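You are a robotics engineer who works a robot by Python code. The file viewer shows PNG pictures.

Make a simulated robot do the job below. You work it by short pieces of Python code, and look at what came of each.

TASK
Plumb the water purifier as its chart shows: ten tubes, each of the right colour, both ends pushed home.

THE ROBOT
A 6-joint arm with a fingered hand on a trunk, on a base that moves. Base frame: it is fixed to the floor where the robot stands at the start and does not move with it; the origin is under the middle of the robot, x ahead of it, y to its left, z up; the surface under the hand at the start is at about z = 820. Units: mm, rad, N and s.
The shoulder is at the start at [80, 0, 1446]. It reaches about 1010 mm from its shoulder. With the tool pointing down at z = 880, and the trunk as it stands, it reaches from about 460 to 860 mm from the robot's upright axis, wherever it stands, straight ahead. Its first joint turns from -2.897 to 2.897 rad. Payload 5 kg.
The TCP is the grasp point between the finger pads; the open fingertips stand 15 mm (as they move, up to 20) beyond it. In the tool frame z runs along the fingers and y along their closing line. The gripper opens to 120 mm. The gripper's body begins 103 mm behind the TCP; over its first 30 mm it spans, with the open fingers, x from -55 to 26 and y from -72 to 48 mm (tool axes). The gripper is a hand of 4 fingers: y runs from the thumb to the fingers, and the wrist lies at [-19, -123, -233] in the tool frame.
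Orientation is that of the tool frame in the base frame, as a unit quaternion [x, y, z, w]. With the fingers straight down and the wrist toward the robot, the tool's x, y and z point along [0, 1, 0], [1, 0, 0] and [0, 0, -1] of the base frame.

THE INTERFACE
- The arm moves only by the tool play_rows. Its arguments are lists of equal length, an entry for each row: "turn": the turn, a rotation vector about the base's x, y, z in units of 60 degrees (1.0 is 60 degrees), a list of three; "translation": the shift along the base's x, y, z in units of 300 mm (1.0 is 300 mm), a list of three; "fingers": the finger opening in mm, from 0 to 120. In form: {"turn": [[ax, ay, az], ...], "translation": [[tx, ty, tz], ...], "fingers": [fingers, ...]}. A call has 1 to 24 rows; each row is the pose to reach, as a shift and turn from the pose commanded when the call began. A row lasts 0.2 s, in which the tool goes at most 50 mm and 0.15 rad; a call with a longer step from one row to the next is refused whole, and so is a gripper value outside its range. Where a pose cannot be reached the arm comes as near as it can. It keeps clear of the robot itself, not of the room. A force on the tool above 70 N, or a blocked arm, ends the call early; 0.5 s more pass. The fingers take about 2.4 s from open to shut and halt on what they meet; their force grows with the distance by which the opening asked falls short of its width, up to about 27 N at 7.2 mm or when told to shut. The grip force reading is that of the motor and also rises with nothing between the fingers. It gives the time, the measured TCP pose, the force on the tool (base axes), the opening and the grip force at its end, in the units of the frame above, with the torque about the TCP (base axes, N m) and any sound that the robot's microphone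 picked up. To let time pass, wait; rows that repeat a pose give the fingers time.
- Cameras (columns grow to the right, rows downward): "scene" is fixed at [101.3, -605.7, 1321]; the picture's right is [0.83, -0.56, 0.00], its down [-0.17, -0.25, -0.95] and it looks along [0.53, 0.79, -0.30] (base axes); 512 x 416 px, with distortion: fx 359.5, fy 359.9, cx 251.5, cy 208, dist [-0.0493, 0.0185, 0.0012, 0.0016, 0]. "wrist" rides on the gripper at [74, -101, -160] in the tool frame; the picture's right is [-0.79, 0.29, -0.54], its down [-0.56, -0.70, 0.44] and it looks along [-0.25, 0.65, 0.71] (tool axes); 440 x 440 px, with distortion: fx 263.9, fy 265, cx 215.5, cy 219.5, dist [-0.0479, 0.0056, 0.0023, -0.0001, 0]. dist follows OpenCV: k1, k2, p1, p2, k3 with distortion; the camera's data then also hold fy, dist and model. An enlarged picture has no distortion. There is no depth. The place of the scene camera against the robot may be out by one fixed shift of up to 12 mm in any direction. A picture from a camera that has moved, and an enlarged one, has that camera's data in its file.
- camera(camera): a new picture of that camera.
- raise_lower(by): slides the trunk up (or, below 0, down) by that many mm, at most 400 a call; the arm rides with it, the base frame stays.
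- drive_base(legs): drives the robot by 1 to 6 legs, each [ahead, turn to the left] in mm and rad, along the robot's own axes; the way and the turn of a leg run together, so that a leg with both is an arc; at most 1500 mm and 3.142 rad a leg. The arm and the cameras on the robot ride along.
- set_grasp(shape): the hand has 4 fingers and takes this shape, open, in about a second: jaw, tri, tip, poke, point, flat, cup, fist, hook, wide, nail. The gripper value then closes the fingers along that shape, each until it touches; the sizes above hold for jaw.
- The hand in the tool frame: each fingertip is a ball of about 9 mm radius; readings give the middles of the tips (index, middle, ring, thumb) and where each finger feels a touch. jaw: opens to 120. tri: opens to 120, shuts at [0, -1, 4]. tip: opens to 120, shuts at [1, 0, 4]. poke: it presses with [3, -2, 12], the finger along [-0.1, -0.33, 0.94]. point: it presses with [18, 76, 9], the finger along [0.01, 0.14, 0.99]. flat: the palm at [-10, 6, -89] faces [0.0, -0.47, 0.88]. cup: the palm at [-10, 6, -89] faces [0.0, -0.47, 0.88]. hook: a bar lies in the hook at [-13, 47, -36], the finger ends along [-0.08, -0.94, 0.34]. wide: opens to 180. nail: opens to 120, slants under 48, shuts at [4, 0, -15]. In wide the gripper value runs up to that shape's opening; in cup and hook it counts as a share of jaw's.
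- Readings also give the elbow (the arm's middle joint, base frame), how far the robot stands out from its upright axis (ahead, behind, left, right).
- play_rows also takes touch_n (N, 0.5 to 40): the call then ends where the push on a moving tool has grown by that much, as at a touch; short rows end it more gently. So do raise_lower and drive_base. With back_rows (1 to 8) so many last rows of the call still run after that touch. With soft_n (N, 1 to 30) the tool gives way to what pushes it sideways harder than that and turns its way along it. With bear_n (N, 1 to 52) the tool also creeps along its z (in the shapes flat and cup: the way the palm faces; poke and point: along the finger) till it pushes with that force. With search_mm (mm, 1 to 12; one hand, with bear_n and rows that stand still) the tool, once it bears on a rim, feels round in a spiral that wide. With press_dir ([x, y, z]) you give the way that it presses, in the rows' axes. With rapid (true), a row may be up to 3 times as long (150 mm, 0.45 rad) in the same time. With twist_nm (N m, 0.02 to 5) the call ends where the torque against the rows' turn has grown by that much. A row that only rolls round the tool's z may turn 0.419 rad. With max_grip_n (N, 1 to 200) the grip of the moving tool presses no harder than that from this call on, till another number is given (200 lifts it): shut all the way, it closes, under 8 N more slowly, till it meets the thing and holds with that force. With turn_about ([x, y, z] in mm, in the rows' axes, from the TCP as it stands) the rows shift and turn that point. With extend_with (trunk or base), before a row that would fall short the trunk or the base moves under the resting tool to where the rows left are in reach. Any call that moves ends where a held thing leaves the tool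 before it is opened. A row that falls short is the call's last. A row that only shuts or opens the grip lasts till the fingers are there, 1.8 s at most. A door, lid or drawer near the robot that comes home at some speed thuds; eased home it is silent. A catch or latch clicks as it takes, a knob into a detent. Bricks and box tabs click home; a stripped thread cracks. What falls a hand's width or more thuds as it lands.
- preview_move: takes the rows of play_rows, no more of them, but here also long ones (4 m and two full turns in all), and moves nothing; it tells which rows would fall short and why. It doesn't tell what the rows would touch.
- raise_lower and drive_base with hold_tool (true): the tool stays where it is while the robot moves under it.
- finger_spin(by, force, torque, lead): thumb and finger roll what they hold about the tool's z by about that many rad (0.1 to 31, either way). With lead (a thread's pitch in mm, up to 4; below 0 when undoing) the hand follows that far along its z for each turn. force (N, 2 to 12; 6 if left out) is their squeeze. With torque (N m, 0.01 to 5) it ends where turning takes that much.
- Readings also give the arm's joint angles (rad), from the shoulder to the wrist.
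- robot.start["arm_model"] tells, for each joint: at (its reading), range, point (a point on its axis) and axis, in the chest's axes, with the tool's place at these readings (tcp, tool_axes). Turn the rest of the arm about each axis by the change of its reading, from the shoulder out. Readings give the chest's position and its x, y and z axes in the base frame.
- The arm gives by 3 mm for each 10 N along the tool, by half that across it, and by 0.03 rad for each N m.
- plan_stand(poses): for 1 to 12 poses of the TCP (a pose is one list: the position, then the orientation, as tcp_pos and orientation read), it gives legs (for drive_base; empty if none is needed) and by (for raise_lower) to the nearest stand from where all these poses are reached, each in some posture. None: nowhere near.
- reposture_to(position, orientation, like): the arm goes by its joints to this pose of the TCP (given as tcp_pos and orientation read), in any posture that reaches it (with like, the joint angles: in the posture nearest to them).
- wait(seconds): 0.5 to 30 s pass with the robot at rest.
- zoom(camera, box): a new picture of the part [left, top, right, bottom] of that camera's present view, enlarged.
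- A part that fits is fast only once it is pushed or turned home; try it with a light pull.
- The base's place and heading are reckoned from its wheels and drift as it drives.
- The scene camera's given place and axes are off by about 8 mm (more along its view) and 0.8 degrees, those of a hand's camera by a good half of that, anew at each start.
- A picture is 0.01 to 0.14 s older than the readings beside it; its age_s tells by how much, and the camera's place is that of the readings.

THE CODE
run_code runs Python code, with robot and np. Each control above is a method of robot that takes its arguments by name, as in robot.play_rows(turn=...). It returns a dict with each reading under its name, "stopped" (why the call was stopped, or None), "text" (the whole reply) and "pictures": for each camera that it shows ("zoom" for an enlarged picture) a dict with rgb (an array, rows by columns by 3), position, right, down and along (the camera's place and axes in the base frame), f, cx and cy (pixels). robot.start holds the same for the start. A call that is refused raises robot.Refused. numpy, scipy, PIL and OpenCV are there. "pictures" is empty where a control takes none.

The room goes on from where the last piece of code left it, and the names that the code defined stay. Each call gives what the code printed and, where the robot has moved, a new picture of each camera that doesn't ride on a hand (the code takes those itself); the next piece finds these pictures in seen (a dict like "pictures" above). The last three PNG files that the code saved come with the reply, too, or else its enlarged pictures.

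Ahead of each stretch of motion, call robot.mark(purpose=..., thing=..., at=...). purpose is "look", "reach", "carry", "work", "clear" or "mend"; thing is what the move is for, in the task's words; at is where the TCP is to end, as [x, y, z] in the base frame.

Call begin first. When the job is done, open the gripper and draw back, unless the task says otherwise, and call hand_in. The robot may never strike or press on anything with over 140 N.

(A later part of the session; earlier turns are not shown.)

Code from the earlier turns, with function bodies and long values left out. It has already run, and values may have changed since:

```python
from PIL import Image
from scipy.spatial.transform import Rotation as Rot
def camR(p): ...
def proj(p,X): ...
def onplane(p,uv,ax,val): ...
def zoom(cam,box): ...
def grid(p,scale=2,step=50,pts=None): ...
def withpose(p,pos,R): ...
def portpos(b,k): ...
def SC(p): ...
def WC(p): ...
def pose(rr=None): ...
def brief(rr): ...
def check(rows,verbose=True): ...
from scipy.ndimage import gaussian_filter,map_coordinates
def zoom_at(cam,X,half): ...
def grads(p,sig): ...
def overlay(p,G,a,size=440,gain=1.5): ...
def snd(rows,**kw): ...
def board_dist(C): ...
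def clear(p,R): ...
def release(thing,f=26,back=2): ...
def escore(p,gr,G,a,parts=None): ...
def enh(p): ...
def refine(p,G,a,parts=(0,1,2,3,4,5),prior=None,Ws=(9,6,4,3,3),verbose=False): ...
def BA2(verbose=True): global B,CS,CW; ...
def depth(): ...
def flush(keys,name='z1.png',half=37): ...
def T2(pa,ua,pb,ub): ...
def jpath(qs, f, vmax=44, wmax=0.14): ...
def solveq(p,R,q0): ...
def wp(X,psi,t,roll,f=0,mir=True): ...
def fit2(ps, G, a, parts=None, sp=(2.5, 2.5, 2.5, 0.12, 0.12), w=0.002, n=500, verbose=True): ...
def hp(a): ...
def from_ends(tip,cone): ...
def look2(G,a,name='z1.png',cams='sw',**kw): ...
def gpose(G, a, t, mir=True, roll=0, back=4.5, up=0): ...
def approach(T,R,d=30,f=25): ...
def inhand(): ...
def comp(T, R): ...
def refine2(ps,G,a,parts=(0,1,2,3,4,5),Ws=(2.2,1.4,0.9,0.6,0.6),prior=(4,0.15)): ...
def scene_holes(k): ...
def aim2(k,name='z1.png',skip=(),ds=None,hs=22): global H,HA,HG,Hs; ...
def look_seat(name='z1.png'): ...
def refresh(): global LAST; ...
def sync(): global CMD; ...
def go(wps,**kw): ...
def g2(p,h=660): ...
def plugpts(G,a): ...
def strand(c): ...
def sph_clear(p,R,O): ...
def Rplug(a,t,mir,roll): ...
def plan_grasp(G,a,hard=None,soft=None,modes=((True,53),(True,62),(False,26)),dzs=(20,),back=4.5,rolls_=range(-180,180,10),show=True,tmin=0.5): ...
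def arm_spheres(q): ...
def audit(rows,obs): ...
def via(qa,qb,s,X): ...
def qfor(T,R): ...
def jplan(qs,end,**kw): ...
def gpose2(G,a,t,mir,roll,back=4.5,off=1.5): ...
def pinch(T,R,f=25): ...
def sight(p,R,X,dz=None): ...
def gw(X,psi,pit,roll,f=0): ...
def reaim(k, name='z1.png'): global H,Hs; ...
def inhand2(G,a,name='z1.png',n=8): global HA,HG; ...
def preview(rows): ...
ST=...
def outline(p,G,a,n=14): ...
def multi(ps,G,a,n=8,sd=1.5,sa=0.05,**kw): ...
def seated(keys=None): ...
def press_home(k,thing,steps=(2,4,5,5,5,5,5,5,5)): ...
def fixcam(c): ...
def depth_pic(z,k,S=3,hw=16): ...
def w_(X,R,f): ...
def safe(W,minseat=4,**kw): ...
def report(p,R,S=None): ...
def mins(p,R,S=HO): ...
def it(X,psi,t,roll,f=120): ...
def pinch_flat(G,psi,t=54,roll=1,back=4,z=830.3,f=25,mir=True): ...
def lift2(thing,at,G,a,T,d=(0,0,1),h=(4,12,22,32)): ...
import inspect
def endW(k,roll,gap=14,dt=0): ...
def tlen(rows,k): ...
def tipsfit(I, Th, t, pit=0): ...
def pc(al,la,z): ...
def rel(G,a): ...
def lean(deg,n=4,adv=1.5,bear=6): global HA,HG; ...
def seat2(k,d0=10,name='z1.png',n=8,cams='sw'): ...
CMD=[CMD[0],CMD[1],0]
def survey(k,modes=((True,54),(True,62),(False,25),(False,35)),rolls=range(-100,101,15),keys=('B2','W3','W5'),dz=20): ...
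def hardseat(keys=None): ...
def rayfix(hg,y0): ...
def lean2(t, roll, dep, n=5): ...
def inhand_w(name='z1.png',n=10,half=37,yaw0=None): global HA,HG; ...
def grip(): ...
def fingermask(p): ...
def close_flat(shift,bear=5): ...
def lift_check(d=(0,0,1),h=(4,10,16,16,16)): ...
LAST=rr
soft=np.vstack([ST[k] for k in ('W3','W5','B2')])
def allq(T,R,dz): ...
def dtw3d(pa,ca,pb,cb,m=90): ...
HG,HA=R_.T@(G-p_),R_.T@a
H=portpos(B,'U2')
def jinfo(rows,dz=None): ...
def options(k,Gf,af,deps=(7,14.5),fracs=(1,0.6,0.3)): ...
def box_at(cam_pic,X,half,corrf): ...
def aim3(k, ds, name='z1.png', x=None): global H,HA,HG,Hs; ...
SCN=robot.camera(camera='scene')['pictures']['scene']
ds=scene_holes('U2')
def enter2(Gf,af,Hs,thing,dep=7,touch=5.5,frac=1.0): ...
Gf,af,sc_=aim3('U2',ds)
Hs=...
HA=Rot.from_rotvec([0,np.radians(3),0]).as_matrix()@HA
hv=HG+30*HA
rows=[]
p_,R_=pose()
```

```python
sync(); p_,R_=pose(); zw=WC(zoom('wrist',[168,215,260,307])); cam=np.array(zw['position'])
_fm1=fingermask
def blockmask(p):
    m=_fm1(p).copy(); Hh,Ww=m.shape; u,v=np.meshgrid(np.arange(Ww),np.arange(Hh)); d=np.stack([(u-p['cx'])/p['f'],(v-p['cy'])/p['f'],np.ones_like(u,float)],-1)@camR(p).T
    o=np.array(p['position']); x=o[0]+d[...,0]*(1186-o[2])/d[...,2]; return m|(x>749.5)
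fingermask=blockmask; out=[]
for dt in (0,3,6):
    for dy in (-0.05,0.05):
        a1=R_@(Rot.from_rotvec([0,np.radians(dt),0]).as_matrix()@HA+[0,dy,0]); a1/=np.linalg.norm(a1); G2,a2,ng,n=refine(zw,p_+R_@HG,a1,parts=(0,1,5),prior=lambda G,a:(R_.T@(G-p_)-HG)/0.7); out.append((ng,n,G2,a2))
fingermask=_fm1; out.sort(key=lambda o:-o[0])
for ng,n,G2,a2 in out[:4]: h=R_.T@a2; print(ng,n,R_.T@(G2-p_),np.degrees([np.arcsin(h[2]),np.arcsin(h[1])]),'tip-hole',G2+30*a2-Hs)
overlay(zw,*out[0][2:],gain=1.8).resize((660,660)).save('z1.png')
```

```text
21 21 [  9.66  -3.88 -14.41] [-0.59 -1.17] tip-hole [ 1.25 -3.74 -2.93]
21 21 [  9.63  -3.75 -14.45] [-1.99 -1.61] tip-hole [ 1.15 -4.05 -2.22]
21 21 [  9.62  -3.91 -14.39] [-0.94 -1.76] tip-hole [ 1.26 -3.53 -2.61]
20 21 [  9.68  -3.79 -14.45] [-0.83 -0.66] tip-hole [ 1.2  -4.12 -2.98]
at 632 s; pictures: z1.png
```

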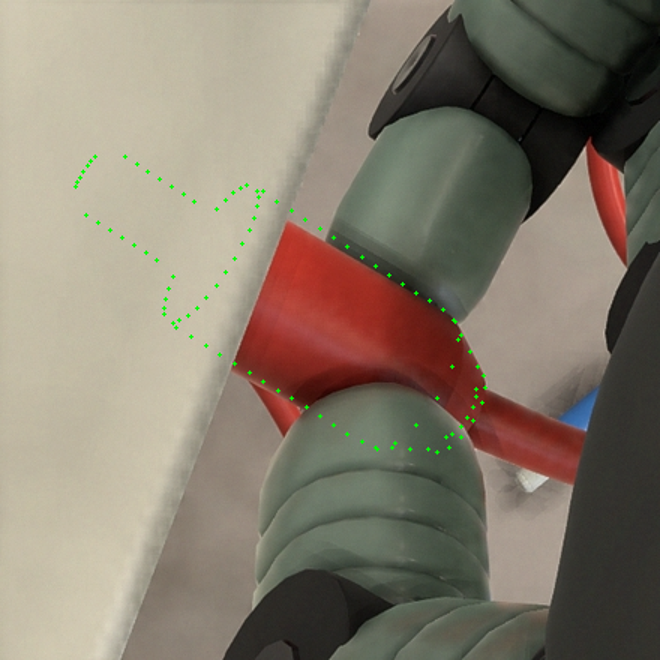

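```python
tt,yw=np.radians(-9),np.radians(-7); HA=np.array([np.cos(tt)*np.cos(yw),np.sin(yw),np.sin(tt)*np.cos(yw)]); HG=np.array([9.2,-4.0,-14.9]); hv=HG+30*HA; p_,R_=pose(); print(p_+R_@hv-Hs,np.degrees((R_@HA)[1:]))
rows=[(Hs+[x,0,0]-R_@hv,R_,0) for x in (-1.5,0.5,2.5,4.5,6.5)]; check(rows)
rr=snd(rows,touch_n=4.5); refresh(); p_,R_=pose(); print('depth by hand %.1f'%depth(),p_+R_@hv-Hs)
```

```text
[ 0.36 -3.4   2.86] [-10.26  10.32]
rows 5 ik True joint margin 0.25 max dq 0.03 q [-0.49  1.    0.65 -0.06 -1.72  2.26] clear table/board/wall [260.   6. 239.]
t 636.6 {'stopped': "stopped in row 5: the force on the tool changed by as much as was asked; the commanded pose now lies on the row's line, as far along as the tool got", 'tcp_pos': [714.3, 345.9, 1087.6], 'wrist_force': [-2.6, -0.8, 0.3], 'ft_torque': [-0.01, -0.06, -0.08], 'finger_gap': 4.5, 'grasp_force': 26.6} tips [4.0, 9.7, -12.7] [2.4, -17.6, -16.1]
   touch: [[5.3, 2.9, -14.3], -, -, [3.1, -11.5, -15.9]] | joints allow a turn about the tool's z of: [0.175, -3.491] | stopped in row 5: the force on the tool changed by as much as was asked; the commanded pose now lies on the row's line, as far along as the tool got
depth by hand 2.6 [ 2.62 -0.41  0.53]
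at 637 s; pictures: scene
```

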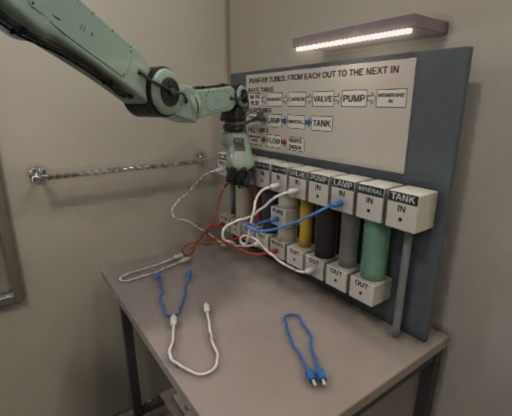

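```python
p_,R_=pose(); pv=HG-3*HA; P0=p_+R_@pv; P1=Hs+[-33+3.5,0,0]; print('shift',P1-P0)
rows=[]
for u,ln in ((0.25,0),(0.55,0),(0.85,1),(1.0,3),(1.05,6),(1.05,9),(1.05,9)):
    R=R_@Rot.from_rotvec([0,np.radians(ln),0]).as_matrix(); T=P0+(P1-P0)*u*[0.6,1,1]-R@pv; rows.append((*comp(T,R),0))
check(rows); print('t world',np.degrees(np.arcsin(R_[0,2])),np.degrees(np.arcsin(R[0,2])))
rr=snd(rows,max_grip_n=10,bear_n=4,press_dir=[1,0,0]); rr=snd([(CMD[0],CMD[1],0)],max_grip_n=200); refresh()
zw=WC(zoom('wrist',[160,205,260,305])); Image.fromarray(enh(zw)).resize((880,880),Image.BICUBIC).save('a.png')
```

```text
shift [-0.21 -5.5   5.45]
rows 7 ik True joint margin 0.23 max dq 0.06 q [-0.52  0.86  0.93 -0.15 -1.77  2.36] clear table/board/wall [260.  10. 236.]
t world 5.419760702948767 14.265755224162385
t 638.3 {'stopped': None, 'tcp_pos': [717.5, 342.0, 1093.8], 'wrist_force': [-4.4, -0.1, -2.2], 'ft_torque': [0.0, 0.01, 0.0], 'finger_gap': 3.9, 'grasp_force': 9.3} tips [5.9, 9.3, -13.7] [2.4, -17.6, -16.1]
   touch: [[5.2, 3.0, -13.0], -, -, [3.6, -10.9, -13.6]] | joints allow a turn about the tool's z of: [0.524, -4.014]
t 639.0 {'stopped': None, 'tcp_pos': [717.8, 341.8, 1093.7], 'wrist_force': [-2.9, 0.8, -2.4], 'ft_torque': [0.03, -0.05, 0.03], 'finger_gap': 4.1, 'grasp_force': 27.1} tips [6.0, 9.4, -14.3] [1.3, -16.7, -16.4]
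   mean force: [-3.45, -0.03, -1.95] | touch: [[4.5, 4.5, -14.3], -, -, [3.3, -11.0, -14.1]] | joints allow a turn about the tool's z of: [0.524, -4.014]
at 639 s; pictures: scene, a.png
```

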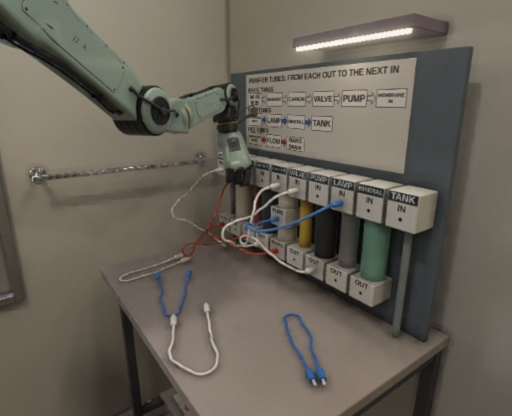

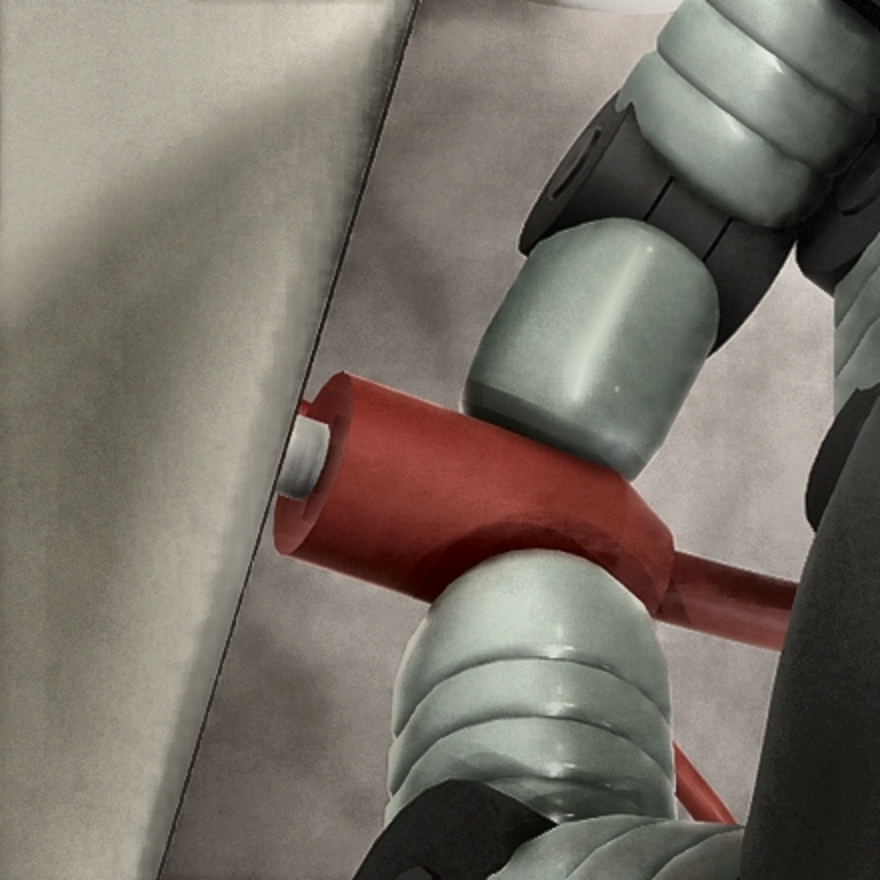

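```python
def seat_std(t0,d0,name='z1.png',mask=True):
    global fingermask,HG,HA
    refresh(); p_,R_=pose(); zw=WC(zoom('wrist',[160,205,260,305])); fingermask=blockmask if mask else _fm1; out=[]
    for dt in (-5,0,5):
        for yw in (-10,-3):
            tt,y_=np.radians(t0+dt),np.radians(yw); a1=R_@np.array([np.cos(tt)*np.cos(y_),np.sin(y_),np.sin(tt)*np.cos(y_)])
            y0=np.mean([LAST['touch'][0][1],LAST['touch'][3][1]])
            G2,a2,ng,n=refine(zw,p_+R_@HG,a1,parts=(0,1,2,3,5),prior=lambda G,a:[((R_.T@(G-3*a-p_))[1]-y0)/0.3]); out.append((ng,n,G2,a2))
    fingermask=_fm1; out.sort(key=lambda o:-o[0])
    for ng,n,G2,a2 in out[:3]: h=R_.T@a2; print(ng,n,(R_.T@(G2-p_)).round(1),np.degrees([np.arcsin(h[2]),np.arcsin(h[1])]).round(1),'tip-hole',(G2+30*a2-Hs).round(1),'axis',np.degrees(a2[1:]).round(1))
    G2,a2=out[0][2:]; HG=R_.T@(G2-p_); HA=R_.T@a2; overlay(zw,G2,a2,gain=1.8).resize((660,660)).save(name); return G2,a2
HG=np.array([8.5,-3.6,-12.5]); G2,a2=seat_std(10,4); grip()
```

```text
56 56 [ 5.9 -1.2 -8.1] [  7.4 -10.8] tip-hole [ 2.2  0.8 -5.7] axis [-3.   5.7]
56 57 [ 6.3 -1.6 -8.6] [ 9.  -9.7] tip-hole [ 2.6  0.7 -6. ] axis [-3.1  3.8]
56 57 [ 6.2 -1.5 -8.5] [ 8.8 -9.8] tip-hole [ 2.5  0.8 -6. ] axis [-3.1  4.1]
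in hand [ 5.9 -1.2 -8.1] t 7.5 yaw -10.8 back 3.4 off 7.0
at 639 s; pictures: z1.png
```

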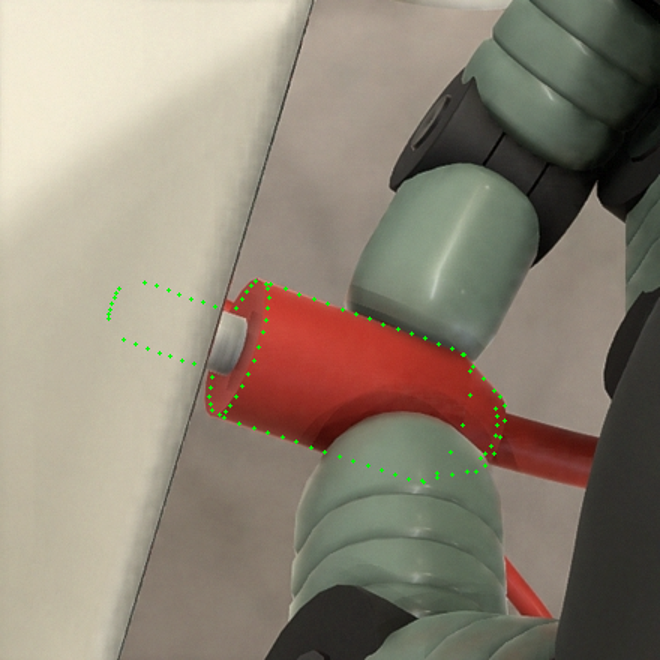

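```python
HG=rayfix(HG,-3.6); p_,R_=pose(); pv=HG-3*HA; P0=p_+R_@pv; print('pinch-hole',P0-Hs); rows=[]
for u,ln in ((0.4,1),(0.8,3),(1.0,5),(1.0,6),(1.0,6),(1.0,6)):
    R=R_@Rot.from_rotvec([0,np.radians(ln),0]).as_matrix(); T=P0+u*np.array([2.0,-1.6,3.0])-R@pv; rows.append((*comp(T,R),0))
check(rows); rr=snd(rows,max_grip_n=12,bear_n=6,press_dir=[1,0,0]); rr=snd([(CMD[0],CMD[1],0)],max_grip_n=200)
G2,a2=seat_std(19,7); HG=rayfix(HG,-3.6); grip(); print('depth %.1f'%depth())
```

```text
pinch-hole [-29.45   2.31  -4.46]
rows 6 ik True joint margin 0.24 max dq 0.03 q [-0.54  0.82  1.   -0.2  -1.75  2.42] clear table/board/wall [266.  13. 229.]
t 640.4 {'stopped': None, 'tcp_pos': [723.7, 339.5, 1096.0], 'wrist_force': [-4.0, -0.7, -1.9], 'ft_torque': [-0.02, -0.07, -0.02], 'finger_gap': 3.7, 'grasp_force': 12.4} tips [4.9, 8.0, -13.8] [1.4, -17.5, -16.3]
   mean force: [-2.46, 0.32, -1.4] | touch: [[4.2, 4.0, -13.4], -, -, [3.4, -10.7, -13.8]] | joints allow a turn about the tool's z of: [0.698, -5.061]
t 641.1 {'stopped': None, 'tcp_pos': [723.8, 339.8, 1096.0], 'wrist_force': [-2.4, -0.5, -1.6], 'ft_torque': [-0.02, -0.02, 0.06], 'finger_gap': 3.5, 'grasp_force': 26.9} tips [4.9, 8.0, -13.8] [2.0, -16.6, -16.9]
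   mean force: [-2.72, -0.21, -1.07] | touch: [[4.6, 2.5, -13.8], -, -, [4.3, -11.2, -13.3]] | joints allow a turn about the tool's z of: [0.698, -5.061]
96 105 [ 5.1 -1.7 -7.5] [22.1 -5.7] tip-hole [ 6.7  0.4 -6.2] axis [-2.6 -4. ]
96 105 [ 5.1 -1.7 -7.5] [22.2 -5.7] tip-hole [ 6.7  0.4 -6.2] axis [-2.6 -4.1]
95 105 [ 5.1 -1.7 -7.5] [22.  -5.8] tip-hole [ 6.7  0.4 -6.1] axis [-2.6 -4. ]
in hand [  6.4  -3.6 -10.4] t 22.2 yaw -5.7 back 4.9 off 3.7
depth 7.3
at 641 s; pictures: scene, z1.png
```

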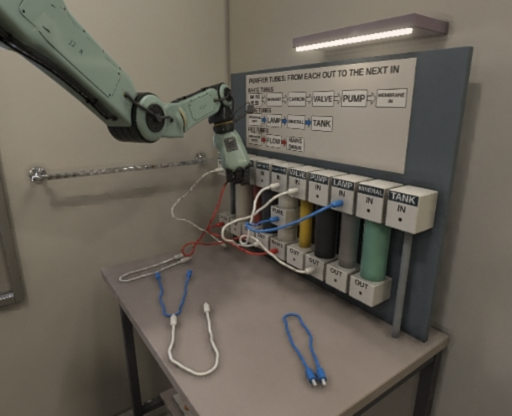

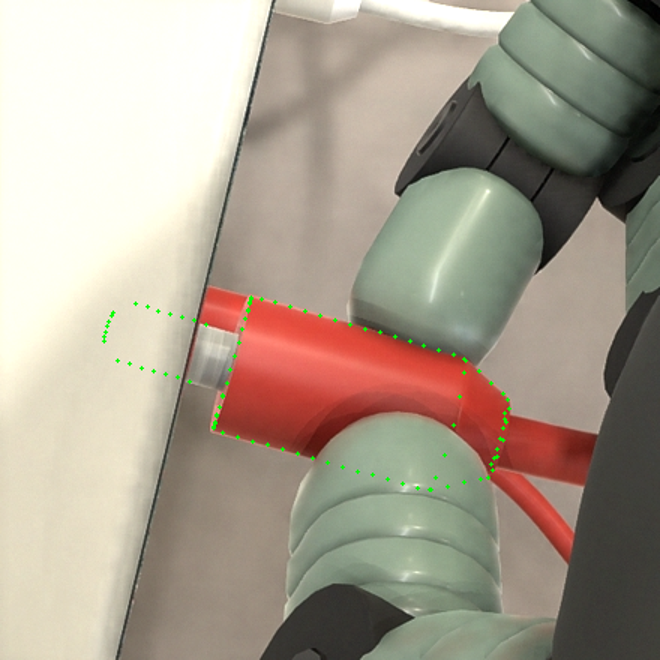

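```python
ok=press_home('U2','second red tube: plug in FLOW IN',steps=(2,4,6,7,7,7,7,7)); print(ok)
zw=WC(zoom('wrist',[160,205,260,305])); Image.fromarray(enh(zw)).resize((660,660),Image.BICUBIC).save('a.png')
```

```text
t 643.1 {'stopped': None, 'tcp_pos': [730.7, 340.1, 1096.5], 'wrist_force': [-13.7, -0.8, -0.5], 'ft_torque': [-0.02, -0.15, -0.03], 'finger_gap': 3.9, 'grasp_force': 27.1} tips [4.9, 8.0, -13.8] [0.5, -17.2, -17.7]
   mean force: [-11.15, -0.65, -1.0] | touch: [[4.5, 4.0, -14.1], -, -, [2.3, -10.8, -11.8]] | joints allow a turn about the tool's z of: [0.698, -4.363] | heard: snap
depth 13.7
pull 4.4 N, hand moved -2.0
True
at 644 s; pictures: scene, z1.png, a.png
```

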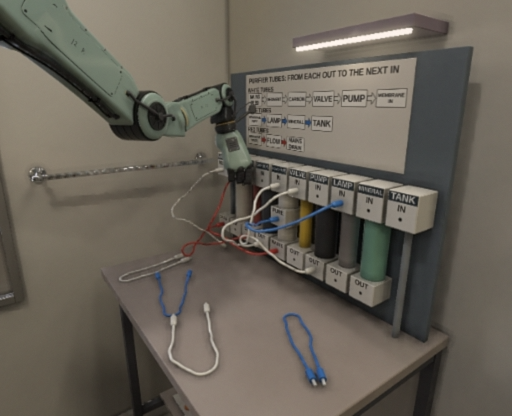

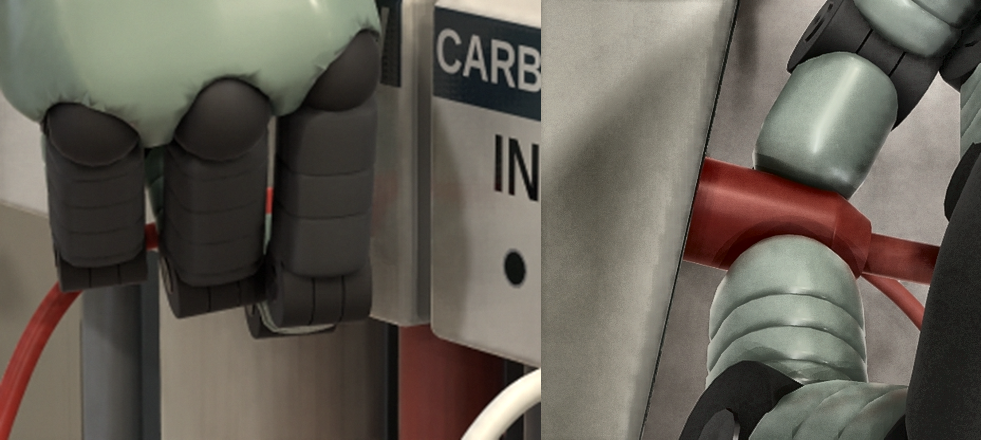

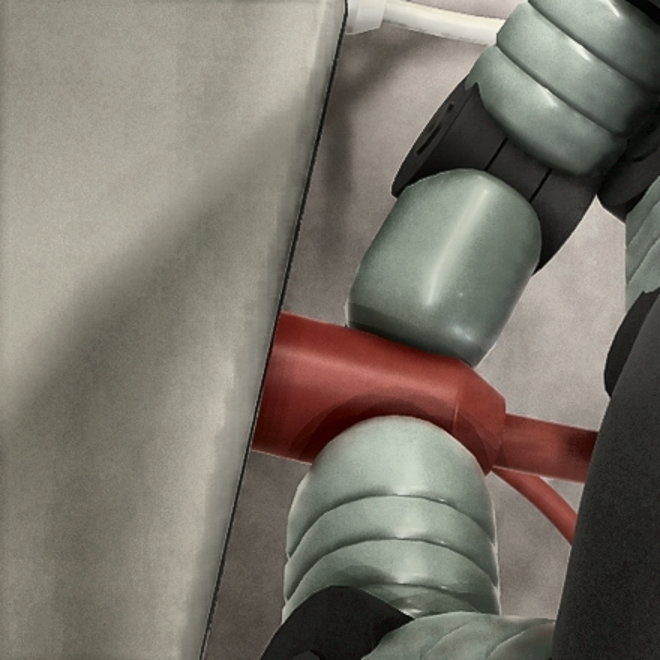

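```python
release('second red tube: plug in FLOW IN'); p_,R_=pose()
W=[(p_-24*R_[:,2],R_,26),(p_-42*R_[:,2]+[-40,0,0],R_,26)]
rows=safe(W,vmax=26,minseat=-3); rr=go(W,vmax=26,quiet=True); brief(rr)
wcA=WC(robot.camera(camera='wrist')['pictures']['wrist']); grid(wcA,2,25).save('b.png'); zsA=SC(zoom('scene',[140,160,290,282])); grid(zsA,2,25).save('a.png')
flush(['U2','U0','L0','L2','L3','L4'])
```

```text
rows 5 ik True joint margin 0.05 max dq 0.12 q [-0.56  0.7   1.33 -0.22 -1.96  2.39] clear table/board/wall [277.   7. 234.]
seated plugs 7.4 board 6.6
settled by [ 1.76  1.93 -1.24]
t 646.5 {'stopped': None, 'tcp_pos': [673.5, 320.0, 1131.7], 'wrist_force': [-0.3, -0.3, 0.2], 'ft_torque': [-0.03, -0.01, -0.01], 'finger_gap': 27.1, 'grasp_force': 0.1} tips [4.4, 23.2, -13.8] [1.7, -22.5, -17.1]
   joints allow a turn about the tool's z of: [0.175, -5.236]
at 646 s; pictures: scene, b.png, a.png, z1.png
```

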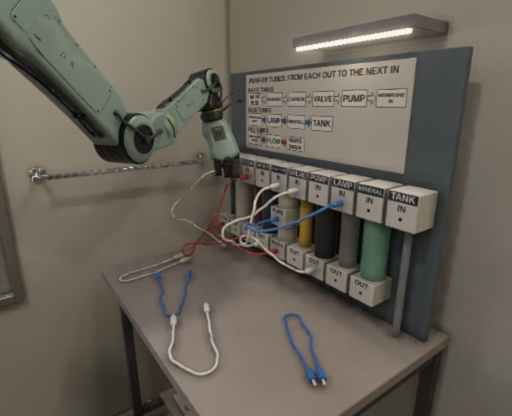

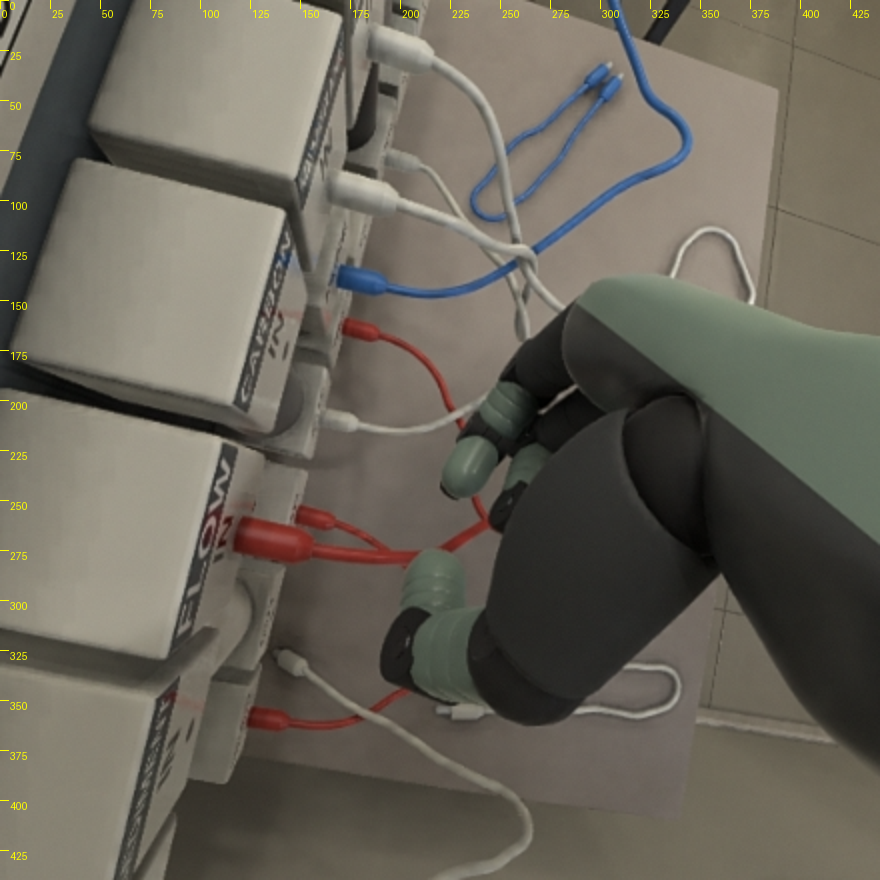

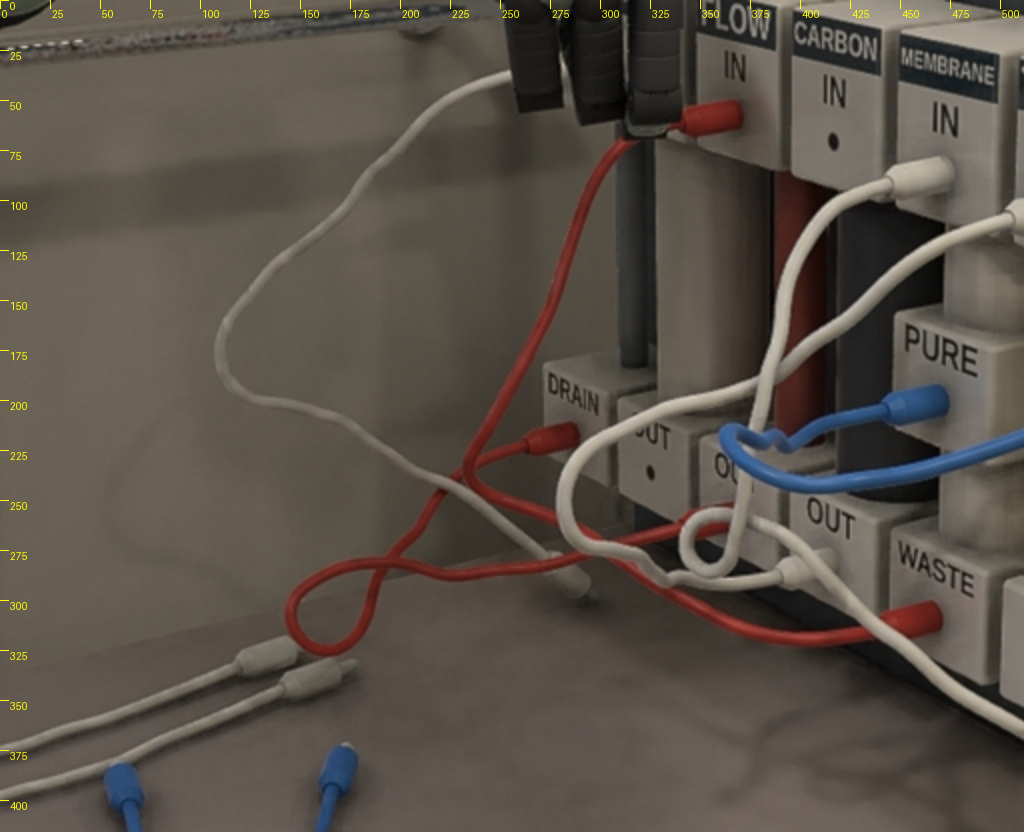

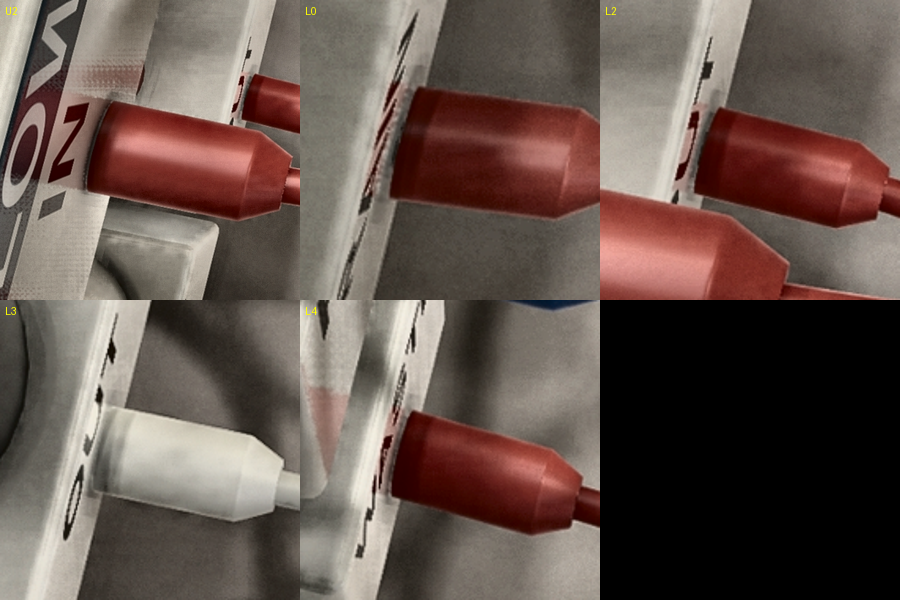

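```python
import inspect
s=robot.camera(camera='scene')['pictures']['scene']; w=robot.camera(camera='wrist')['pictures']['wrist']
grid(s,2).save('z1.png'); grid(w,2).save('z2.png'); grid(zsA,2).save('z3.png'); brief(LAST)
```

```text
t 646.5 {'stopped': None, 'tcp_pos': [675.2627832671112, 321.9253058947298, 1130.459364563247], 'wrist_force': [-0.3, -0.3, 0.2], 'ft_torque': [-0.03, -0.01, -0.01], 'finger_gap': 27.1, 'grasp_force': 0.1} tips [4.4, 23.2, -13.8] [1.7, -22.5, -17.1]
   joints allow a turn about the tool's z of: [0.175, -5.236]
at 646 s; pictures: z1.png, z2.png, z3.png
```

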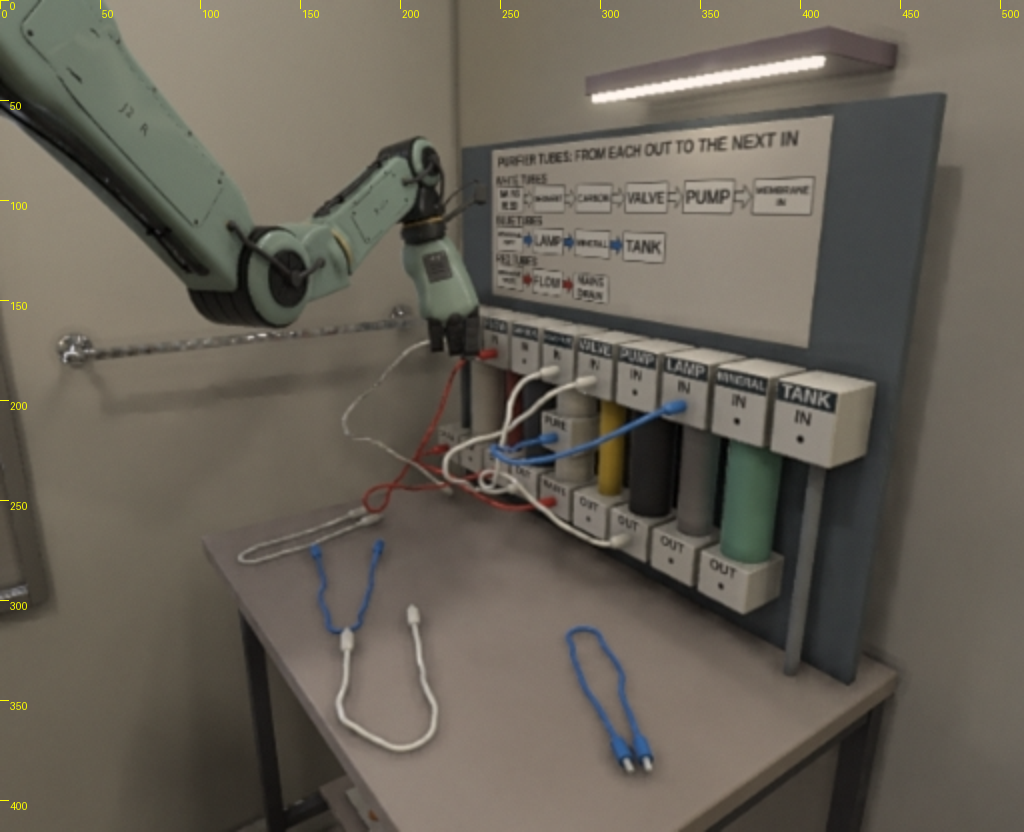

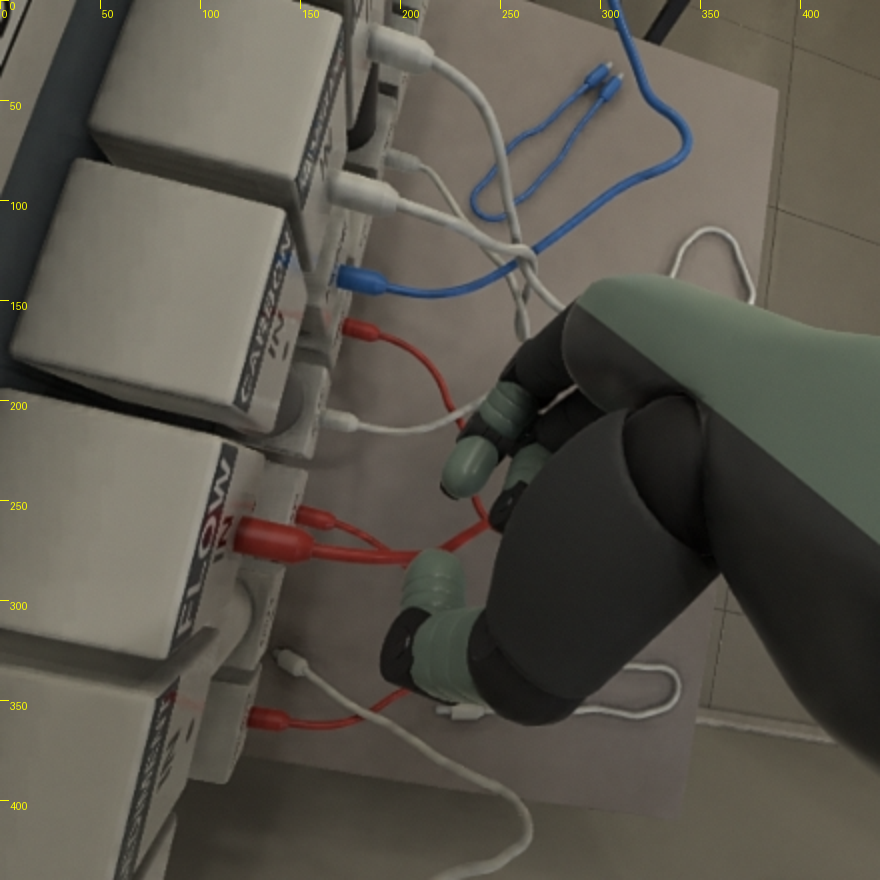

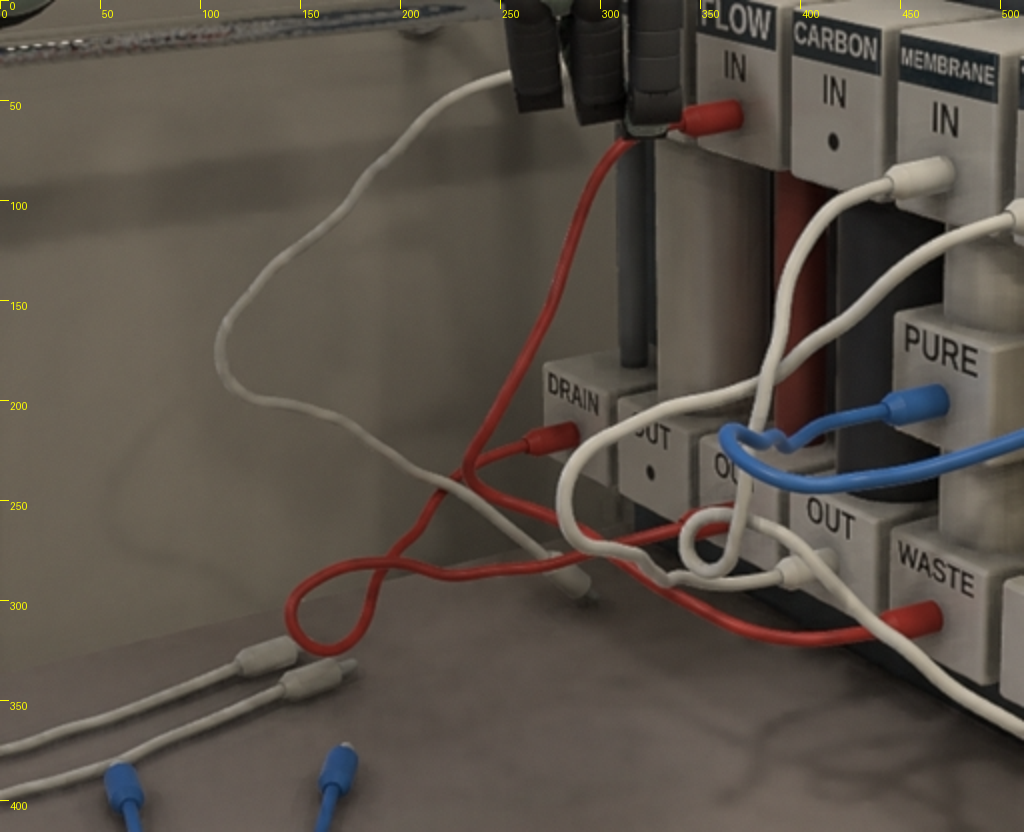

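```python
zsA=SC(zoom('scene',[140,160,290,282])); wcA=WC(robot.camera(camera='wrist')['pictures']['wrist'])
print(T2(zsA,(283,288),wcA,(146,331)),T2(zsA,(270,278),wcA,(154,338)))
X=T2(zsA,(283,288),wcA,(146,331))[:3]
a1=SC(zoom_at('scene',X,16)); a2=WC(zoom_at('wrist',X,37))
Image.fromarray(np.hstack([np.array(Image.fromarray(enh(a1)).resize((541,440))),enh(a2)])).save('z1.png')
zb=WC(zoom('wrist',[110,230,320,440])); grid(dict(rgb=enh(zb)),2).save('z2.png')
W2c=dtw3d(zsA,[(270,278),(245,257),(225,243),(200,232),(170,210),(145,202),(125,198),(112,186),(110,172),(120,150),(145,125),(172,103)],wcA,[(154,338),(168,348),(185,357),(205,370),(225,383),(248,394),(260,402),(264,415),(258,427),(240,435),(218,440)])
print(W2c[::8].round(0))
```

```text
[729.2 468.2 838.3   0.5] [713.8 471.5 852.5   2. ]
length 313, miss max 3.9
[[ 712.  472.  855.]
 [ 693.  473.  876.]
 [ 670.  473.  897.]
 [ 646.  476.  913.]
 [ 625.  478.  931.]
 [ 605.  480.  948.]
 [ 584.  483.  958.]
 [ 563.  485.  966.]
 [ 553.  491.  984.]
 [ 563.  497. 1006.]
 [ 581.  495. 1025.]
 [ 601.  492. 1040.]
 [ 620.  491. 1051.]]
at 646 s; pictures: z1.png, z2.png
```

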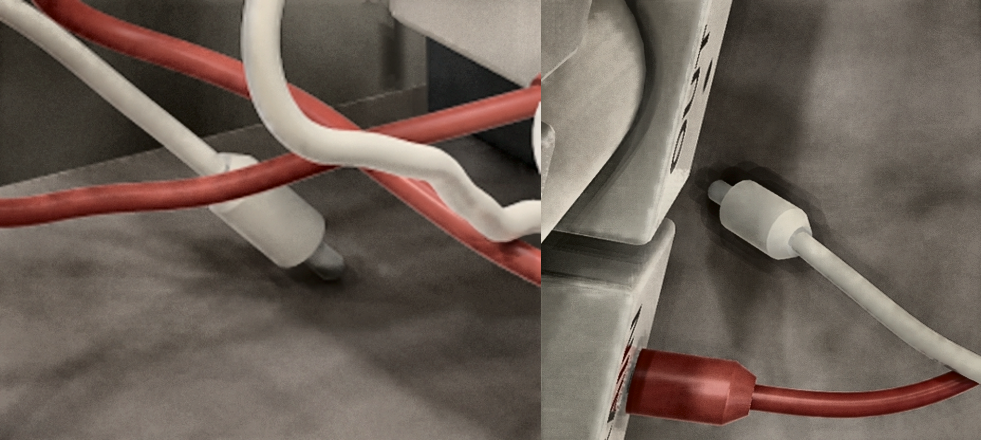

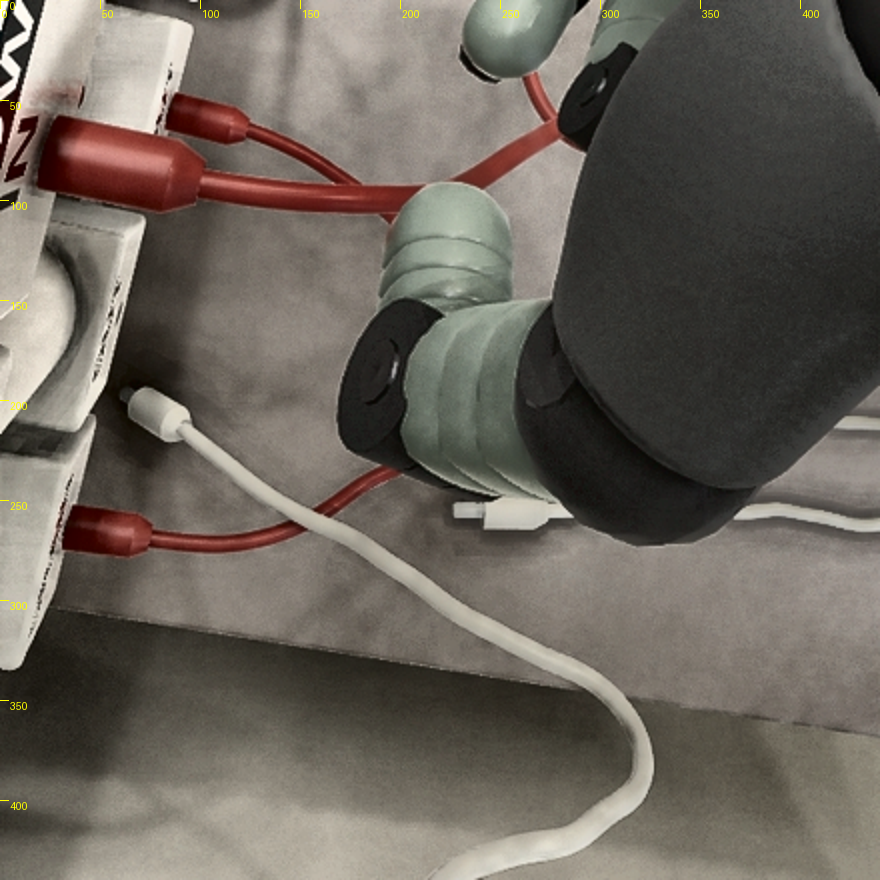

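```python
tip=T2(a1,(336,270),a2,(172,186)); cone=T2(a1,(220,165),a2,(258,240)); print(tip,cone)
G,a=from_ends(tip,cone); G,a=multi([a1,a2],G,a); print(G,hp(a)); GW2,aW2=G,a
r1a=dtw3d(zsA,[(262,224),(250,227),(240,231),(230,239),(222,247),(213,259),(205,270)],wcA,[(144,360),(160,363),(175,360),(190,351),(203,345)]); print(r1a[::14].round())
r1b=dtw3d(zsA,[(345,262),(325,268),(300,275)],wcA,[(167,260),(180,266),(195,274)]); print(r1b[::20].round())
r2a=dtw3d(zsA,[(338,63),(315,72),(300,88),(288,115),(278,145),(262,175),(245,205),(235,228),(236,242),(250,252),(275,260),(300,274),(330,292),(360,310),(390,319),(420,318),(440,313)],wcA,[(156,274),(180,278),(205,278),(225,271),(243,261),(240,250),(235,225),(229,210),(222,192),(212,177),(200,170),(188,167)]); print(r2a[::10].round())
```

```text
[749.6 467.7 816.4   2.6] [718.4 467.5 850.8   2.2]
    [125, 71] [726.91 468.48 841.5 ] [ -0.8 -45.6] tip z 820.1
    [124, 71] [726.91 468.48 841.5 ] [ -0.8 -45.6] tip z 820.1
    [122, 72] [726.91 468.48 841.5 ] [ -0.8 -45.6] tip z 820.1
[726.91 468.48 841.5 ] (-0.8248241770185311, -45.63953967939454)
length 98, miss max 1.8
[[717. 488. 907.]
 [705. 490. 907.]
 [691. 488. 905.]
 [678. 486. 900.]
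 [665. 480. 895.]
 [654. 470. 893.]
 [642. 464. 887.]]
length 48, miss max 6.3
[[721. 335. 911.]
 [713. 337. 909.]
 [703. 339. 908.]
 [693. 342. 906.]
 [683. 345. 904.]
 [676. 346. 905.]]
length 399, miss max 21.5
[[ 718.  337. 1107.]
 [ 701.  336. 1105.]
 [ 681.  332. 1096.]
 [ 659.  324. 1074.]
 [ 636.  316. 1037.]
 [ 619.  319.  998.]
 [ 609.  319.  958.]
 [ 620.  296.  948.]
 [ 632.  264.  940.]
 [ 649.  232.  926.]
 [ 672.  200.  914.]
 [ 705.  184.  911.]]
at 646 s; pictures: z1.png
```

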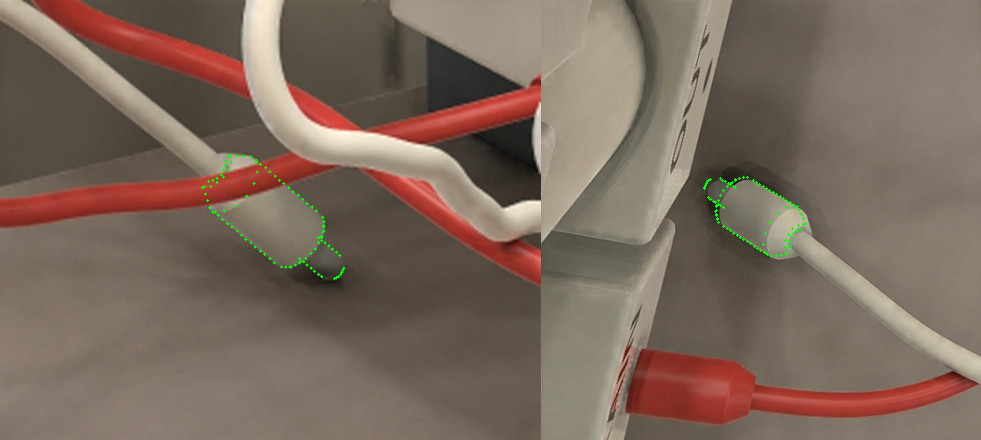

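```python
px=[(190,290),(183,312),(165,326),(148,312),(152,295),(175,282),(200,283),(225,287),(260,284)]; ys=[455,447,440,430,420,408,395,380,360]
R1c=np.vstack([r1a[::14],[onplane(zsA,p_,1,y_) for p_,y_ in zip(px,ys)],r1b[::-20]]); print(R1c.round())
ST['R1']=R1c; ST['R2']=r2a[::6]; ST.pop('R2u',None)
print({k:np.array(v).shape for k,v in ST.items()})
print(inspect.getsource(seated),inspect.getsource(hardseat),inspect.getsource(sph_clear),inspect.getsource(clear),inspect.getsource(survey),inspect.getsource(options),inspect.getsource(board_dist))
soft=np.vstack([strand(ST[k]) for k in ST])
out=plan_grasp(GW2+[0,0,1],aW2,hard=hardseat(),soft=soft,modes=((False,26),(False,35),(False,45)),dzs=(20,100),back=2.5)
```

```text
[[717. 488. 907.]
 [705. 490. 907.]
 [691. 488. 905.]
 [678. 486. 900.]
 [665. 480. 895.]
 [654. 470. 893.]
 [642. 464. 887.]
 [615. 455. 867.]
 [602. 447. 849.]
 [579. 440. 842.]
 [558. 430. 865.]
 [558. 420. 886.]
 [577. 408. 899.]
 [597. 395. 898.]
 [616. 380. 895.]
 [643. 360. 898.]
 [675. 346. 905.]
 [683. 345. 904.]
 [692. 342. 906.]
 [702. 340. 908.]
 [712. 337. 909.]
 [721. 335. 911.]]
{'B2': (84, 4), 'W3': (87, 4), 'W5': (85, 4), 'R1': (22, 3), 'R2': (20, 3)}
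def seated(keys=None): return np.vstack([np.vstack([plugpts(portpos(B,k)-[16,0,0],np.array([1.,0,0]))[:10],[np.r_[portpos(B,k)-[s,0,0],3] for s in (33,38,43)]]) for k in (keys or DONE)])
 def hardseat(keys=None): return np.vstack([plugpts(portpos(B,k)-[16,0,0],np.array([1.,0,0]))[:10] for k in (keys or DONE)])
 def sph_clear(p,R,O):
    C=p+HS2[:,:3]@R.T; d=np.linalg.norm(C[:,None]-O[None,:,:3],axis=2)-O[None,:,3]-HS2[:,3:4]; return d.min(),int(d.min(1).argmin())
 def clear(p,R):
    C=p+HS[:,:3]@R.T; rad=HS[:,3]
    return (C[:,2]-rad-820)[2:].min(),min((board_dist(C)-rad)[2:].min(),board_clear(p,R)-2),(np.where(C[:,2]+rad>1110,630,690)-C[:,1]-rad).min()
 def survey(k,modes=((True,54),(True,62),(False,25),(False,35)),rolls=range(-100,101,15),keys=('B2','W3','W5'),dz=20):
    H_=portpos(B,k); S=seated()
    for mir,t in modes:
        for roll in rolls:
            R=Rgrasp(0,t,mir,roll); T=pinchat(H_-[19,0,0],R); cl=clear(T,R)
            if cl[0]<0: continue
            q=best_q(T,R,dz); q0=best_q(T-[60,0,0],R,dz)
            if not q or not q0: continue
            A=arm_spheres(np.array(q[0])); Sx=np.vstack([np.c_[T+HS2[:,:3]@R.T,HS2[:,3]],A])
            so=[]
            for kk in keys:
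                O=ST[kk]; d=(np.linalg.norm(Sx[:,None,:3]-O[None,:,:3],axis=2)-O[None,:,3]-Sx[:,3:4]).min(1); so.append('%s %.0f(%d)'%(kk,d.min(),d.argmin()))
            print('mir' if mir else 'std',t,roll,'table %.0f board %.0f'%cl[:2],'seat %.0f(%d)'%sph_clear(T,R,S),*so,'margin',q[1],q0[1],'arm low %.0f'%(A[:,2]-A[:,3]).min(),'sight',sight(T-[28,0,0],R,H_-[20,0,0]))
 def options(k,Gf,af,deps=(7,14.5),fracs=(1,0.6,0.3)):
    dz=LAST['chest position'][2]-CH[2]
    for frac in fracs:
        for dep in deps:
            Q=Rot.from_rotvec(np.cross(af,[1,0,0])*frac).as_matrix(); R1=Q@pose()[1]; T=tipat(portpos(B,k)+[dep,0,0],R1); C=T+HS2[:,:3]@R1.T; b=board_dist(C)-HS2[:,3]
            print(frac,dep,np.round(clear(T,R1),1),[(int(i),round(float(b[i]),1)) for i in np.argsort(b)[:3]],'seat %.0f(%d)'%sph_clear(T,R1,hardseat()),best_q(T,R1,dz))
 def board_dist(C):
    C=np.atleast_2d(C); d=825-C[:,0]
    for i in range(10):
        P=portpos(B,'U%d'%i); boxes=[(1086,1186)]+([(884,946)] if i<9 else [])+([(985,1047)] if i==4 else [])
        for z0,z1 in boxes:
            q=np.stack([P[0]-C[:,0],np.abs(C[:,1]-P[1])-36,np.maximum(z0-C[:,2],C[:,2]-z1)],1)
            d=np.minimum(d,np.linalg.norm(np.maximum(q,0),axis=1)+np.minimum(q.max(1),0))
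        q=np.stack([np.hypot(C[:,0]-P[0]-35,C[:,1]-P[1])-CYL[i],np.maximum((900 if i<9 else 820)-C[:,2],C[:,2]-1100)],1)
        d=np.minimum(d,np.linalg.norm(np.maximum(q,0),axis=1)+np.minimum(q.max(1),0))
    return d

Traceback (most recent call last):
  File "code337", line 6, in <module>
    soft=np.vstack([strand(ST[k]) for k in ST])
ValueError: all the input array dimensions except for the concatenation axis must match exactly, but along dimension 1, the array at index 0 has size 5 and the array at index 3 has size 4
at 646 s; pictures: none, as the robot has not moved
```

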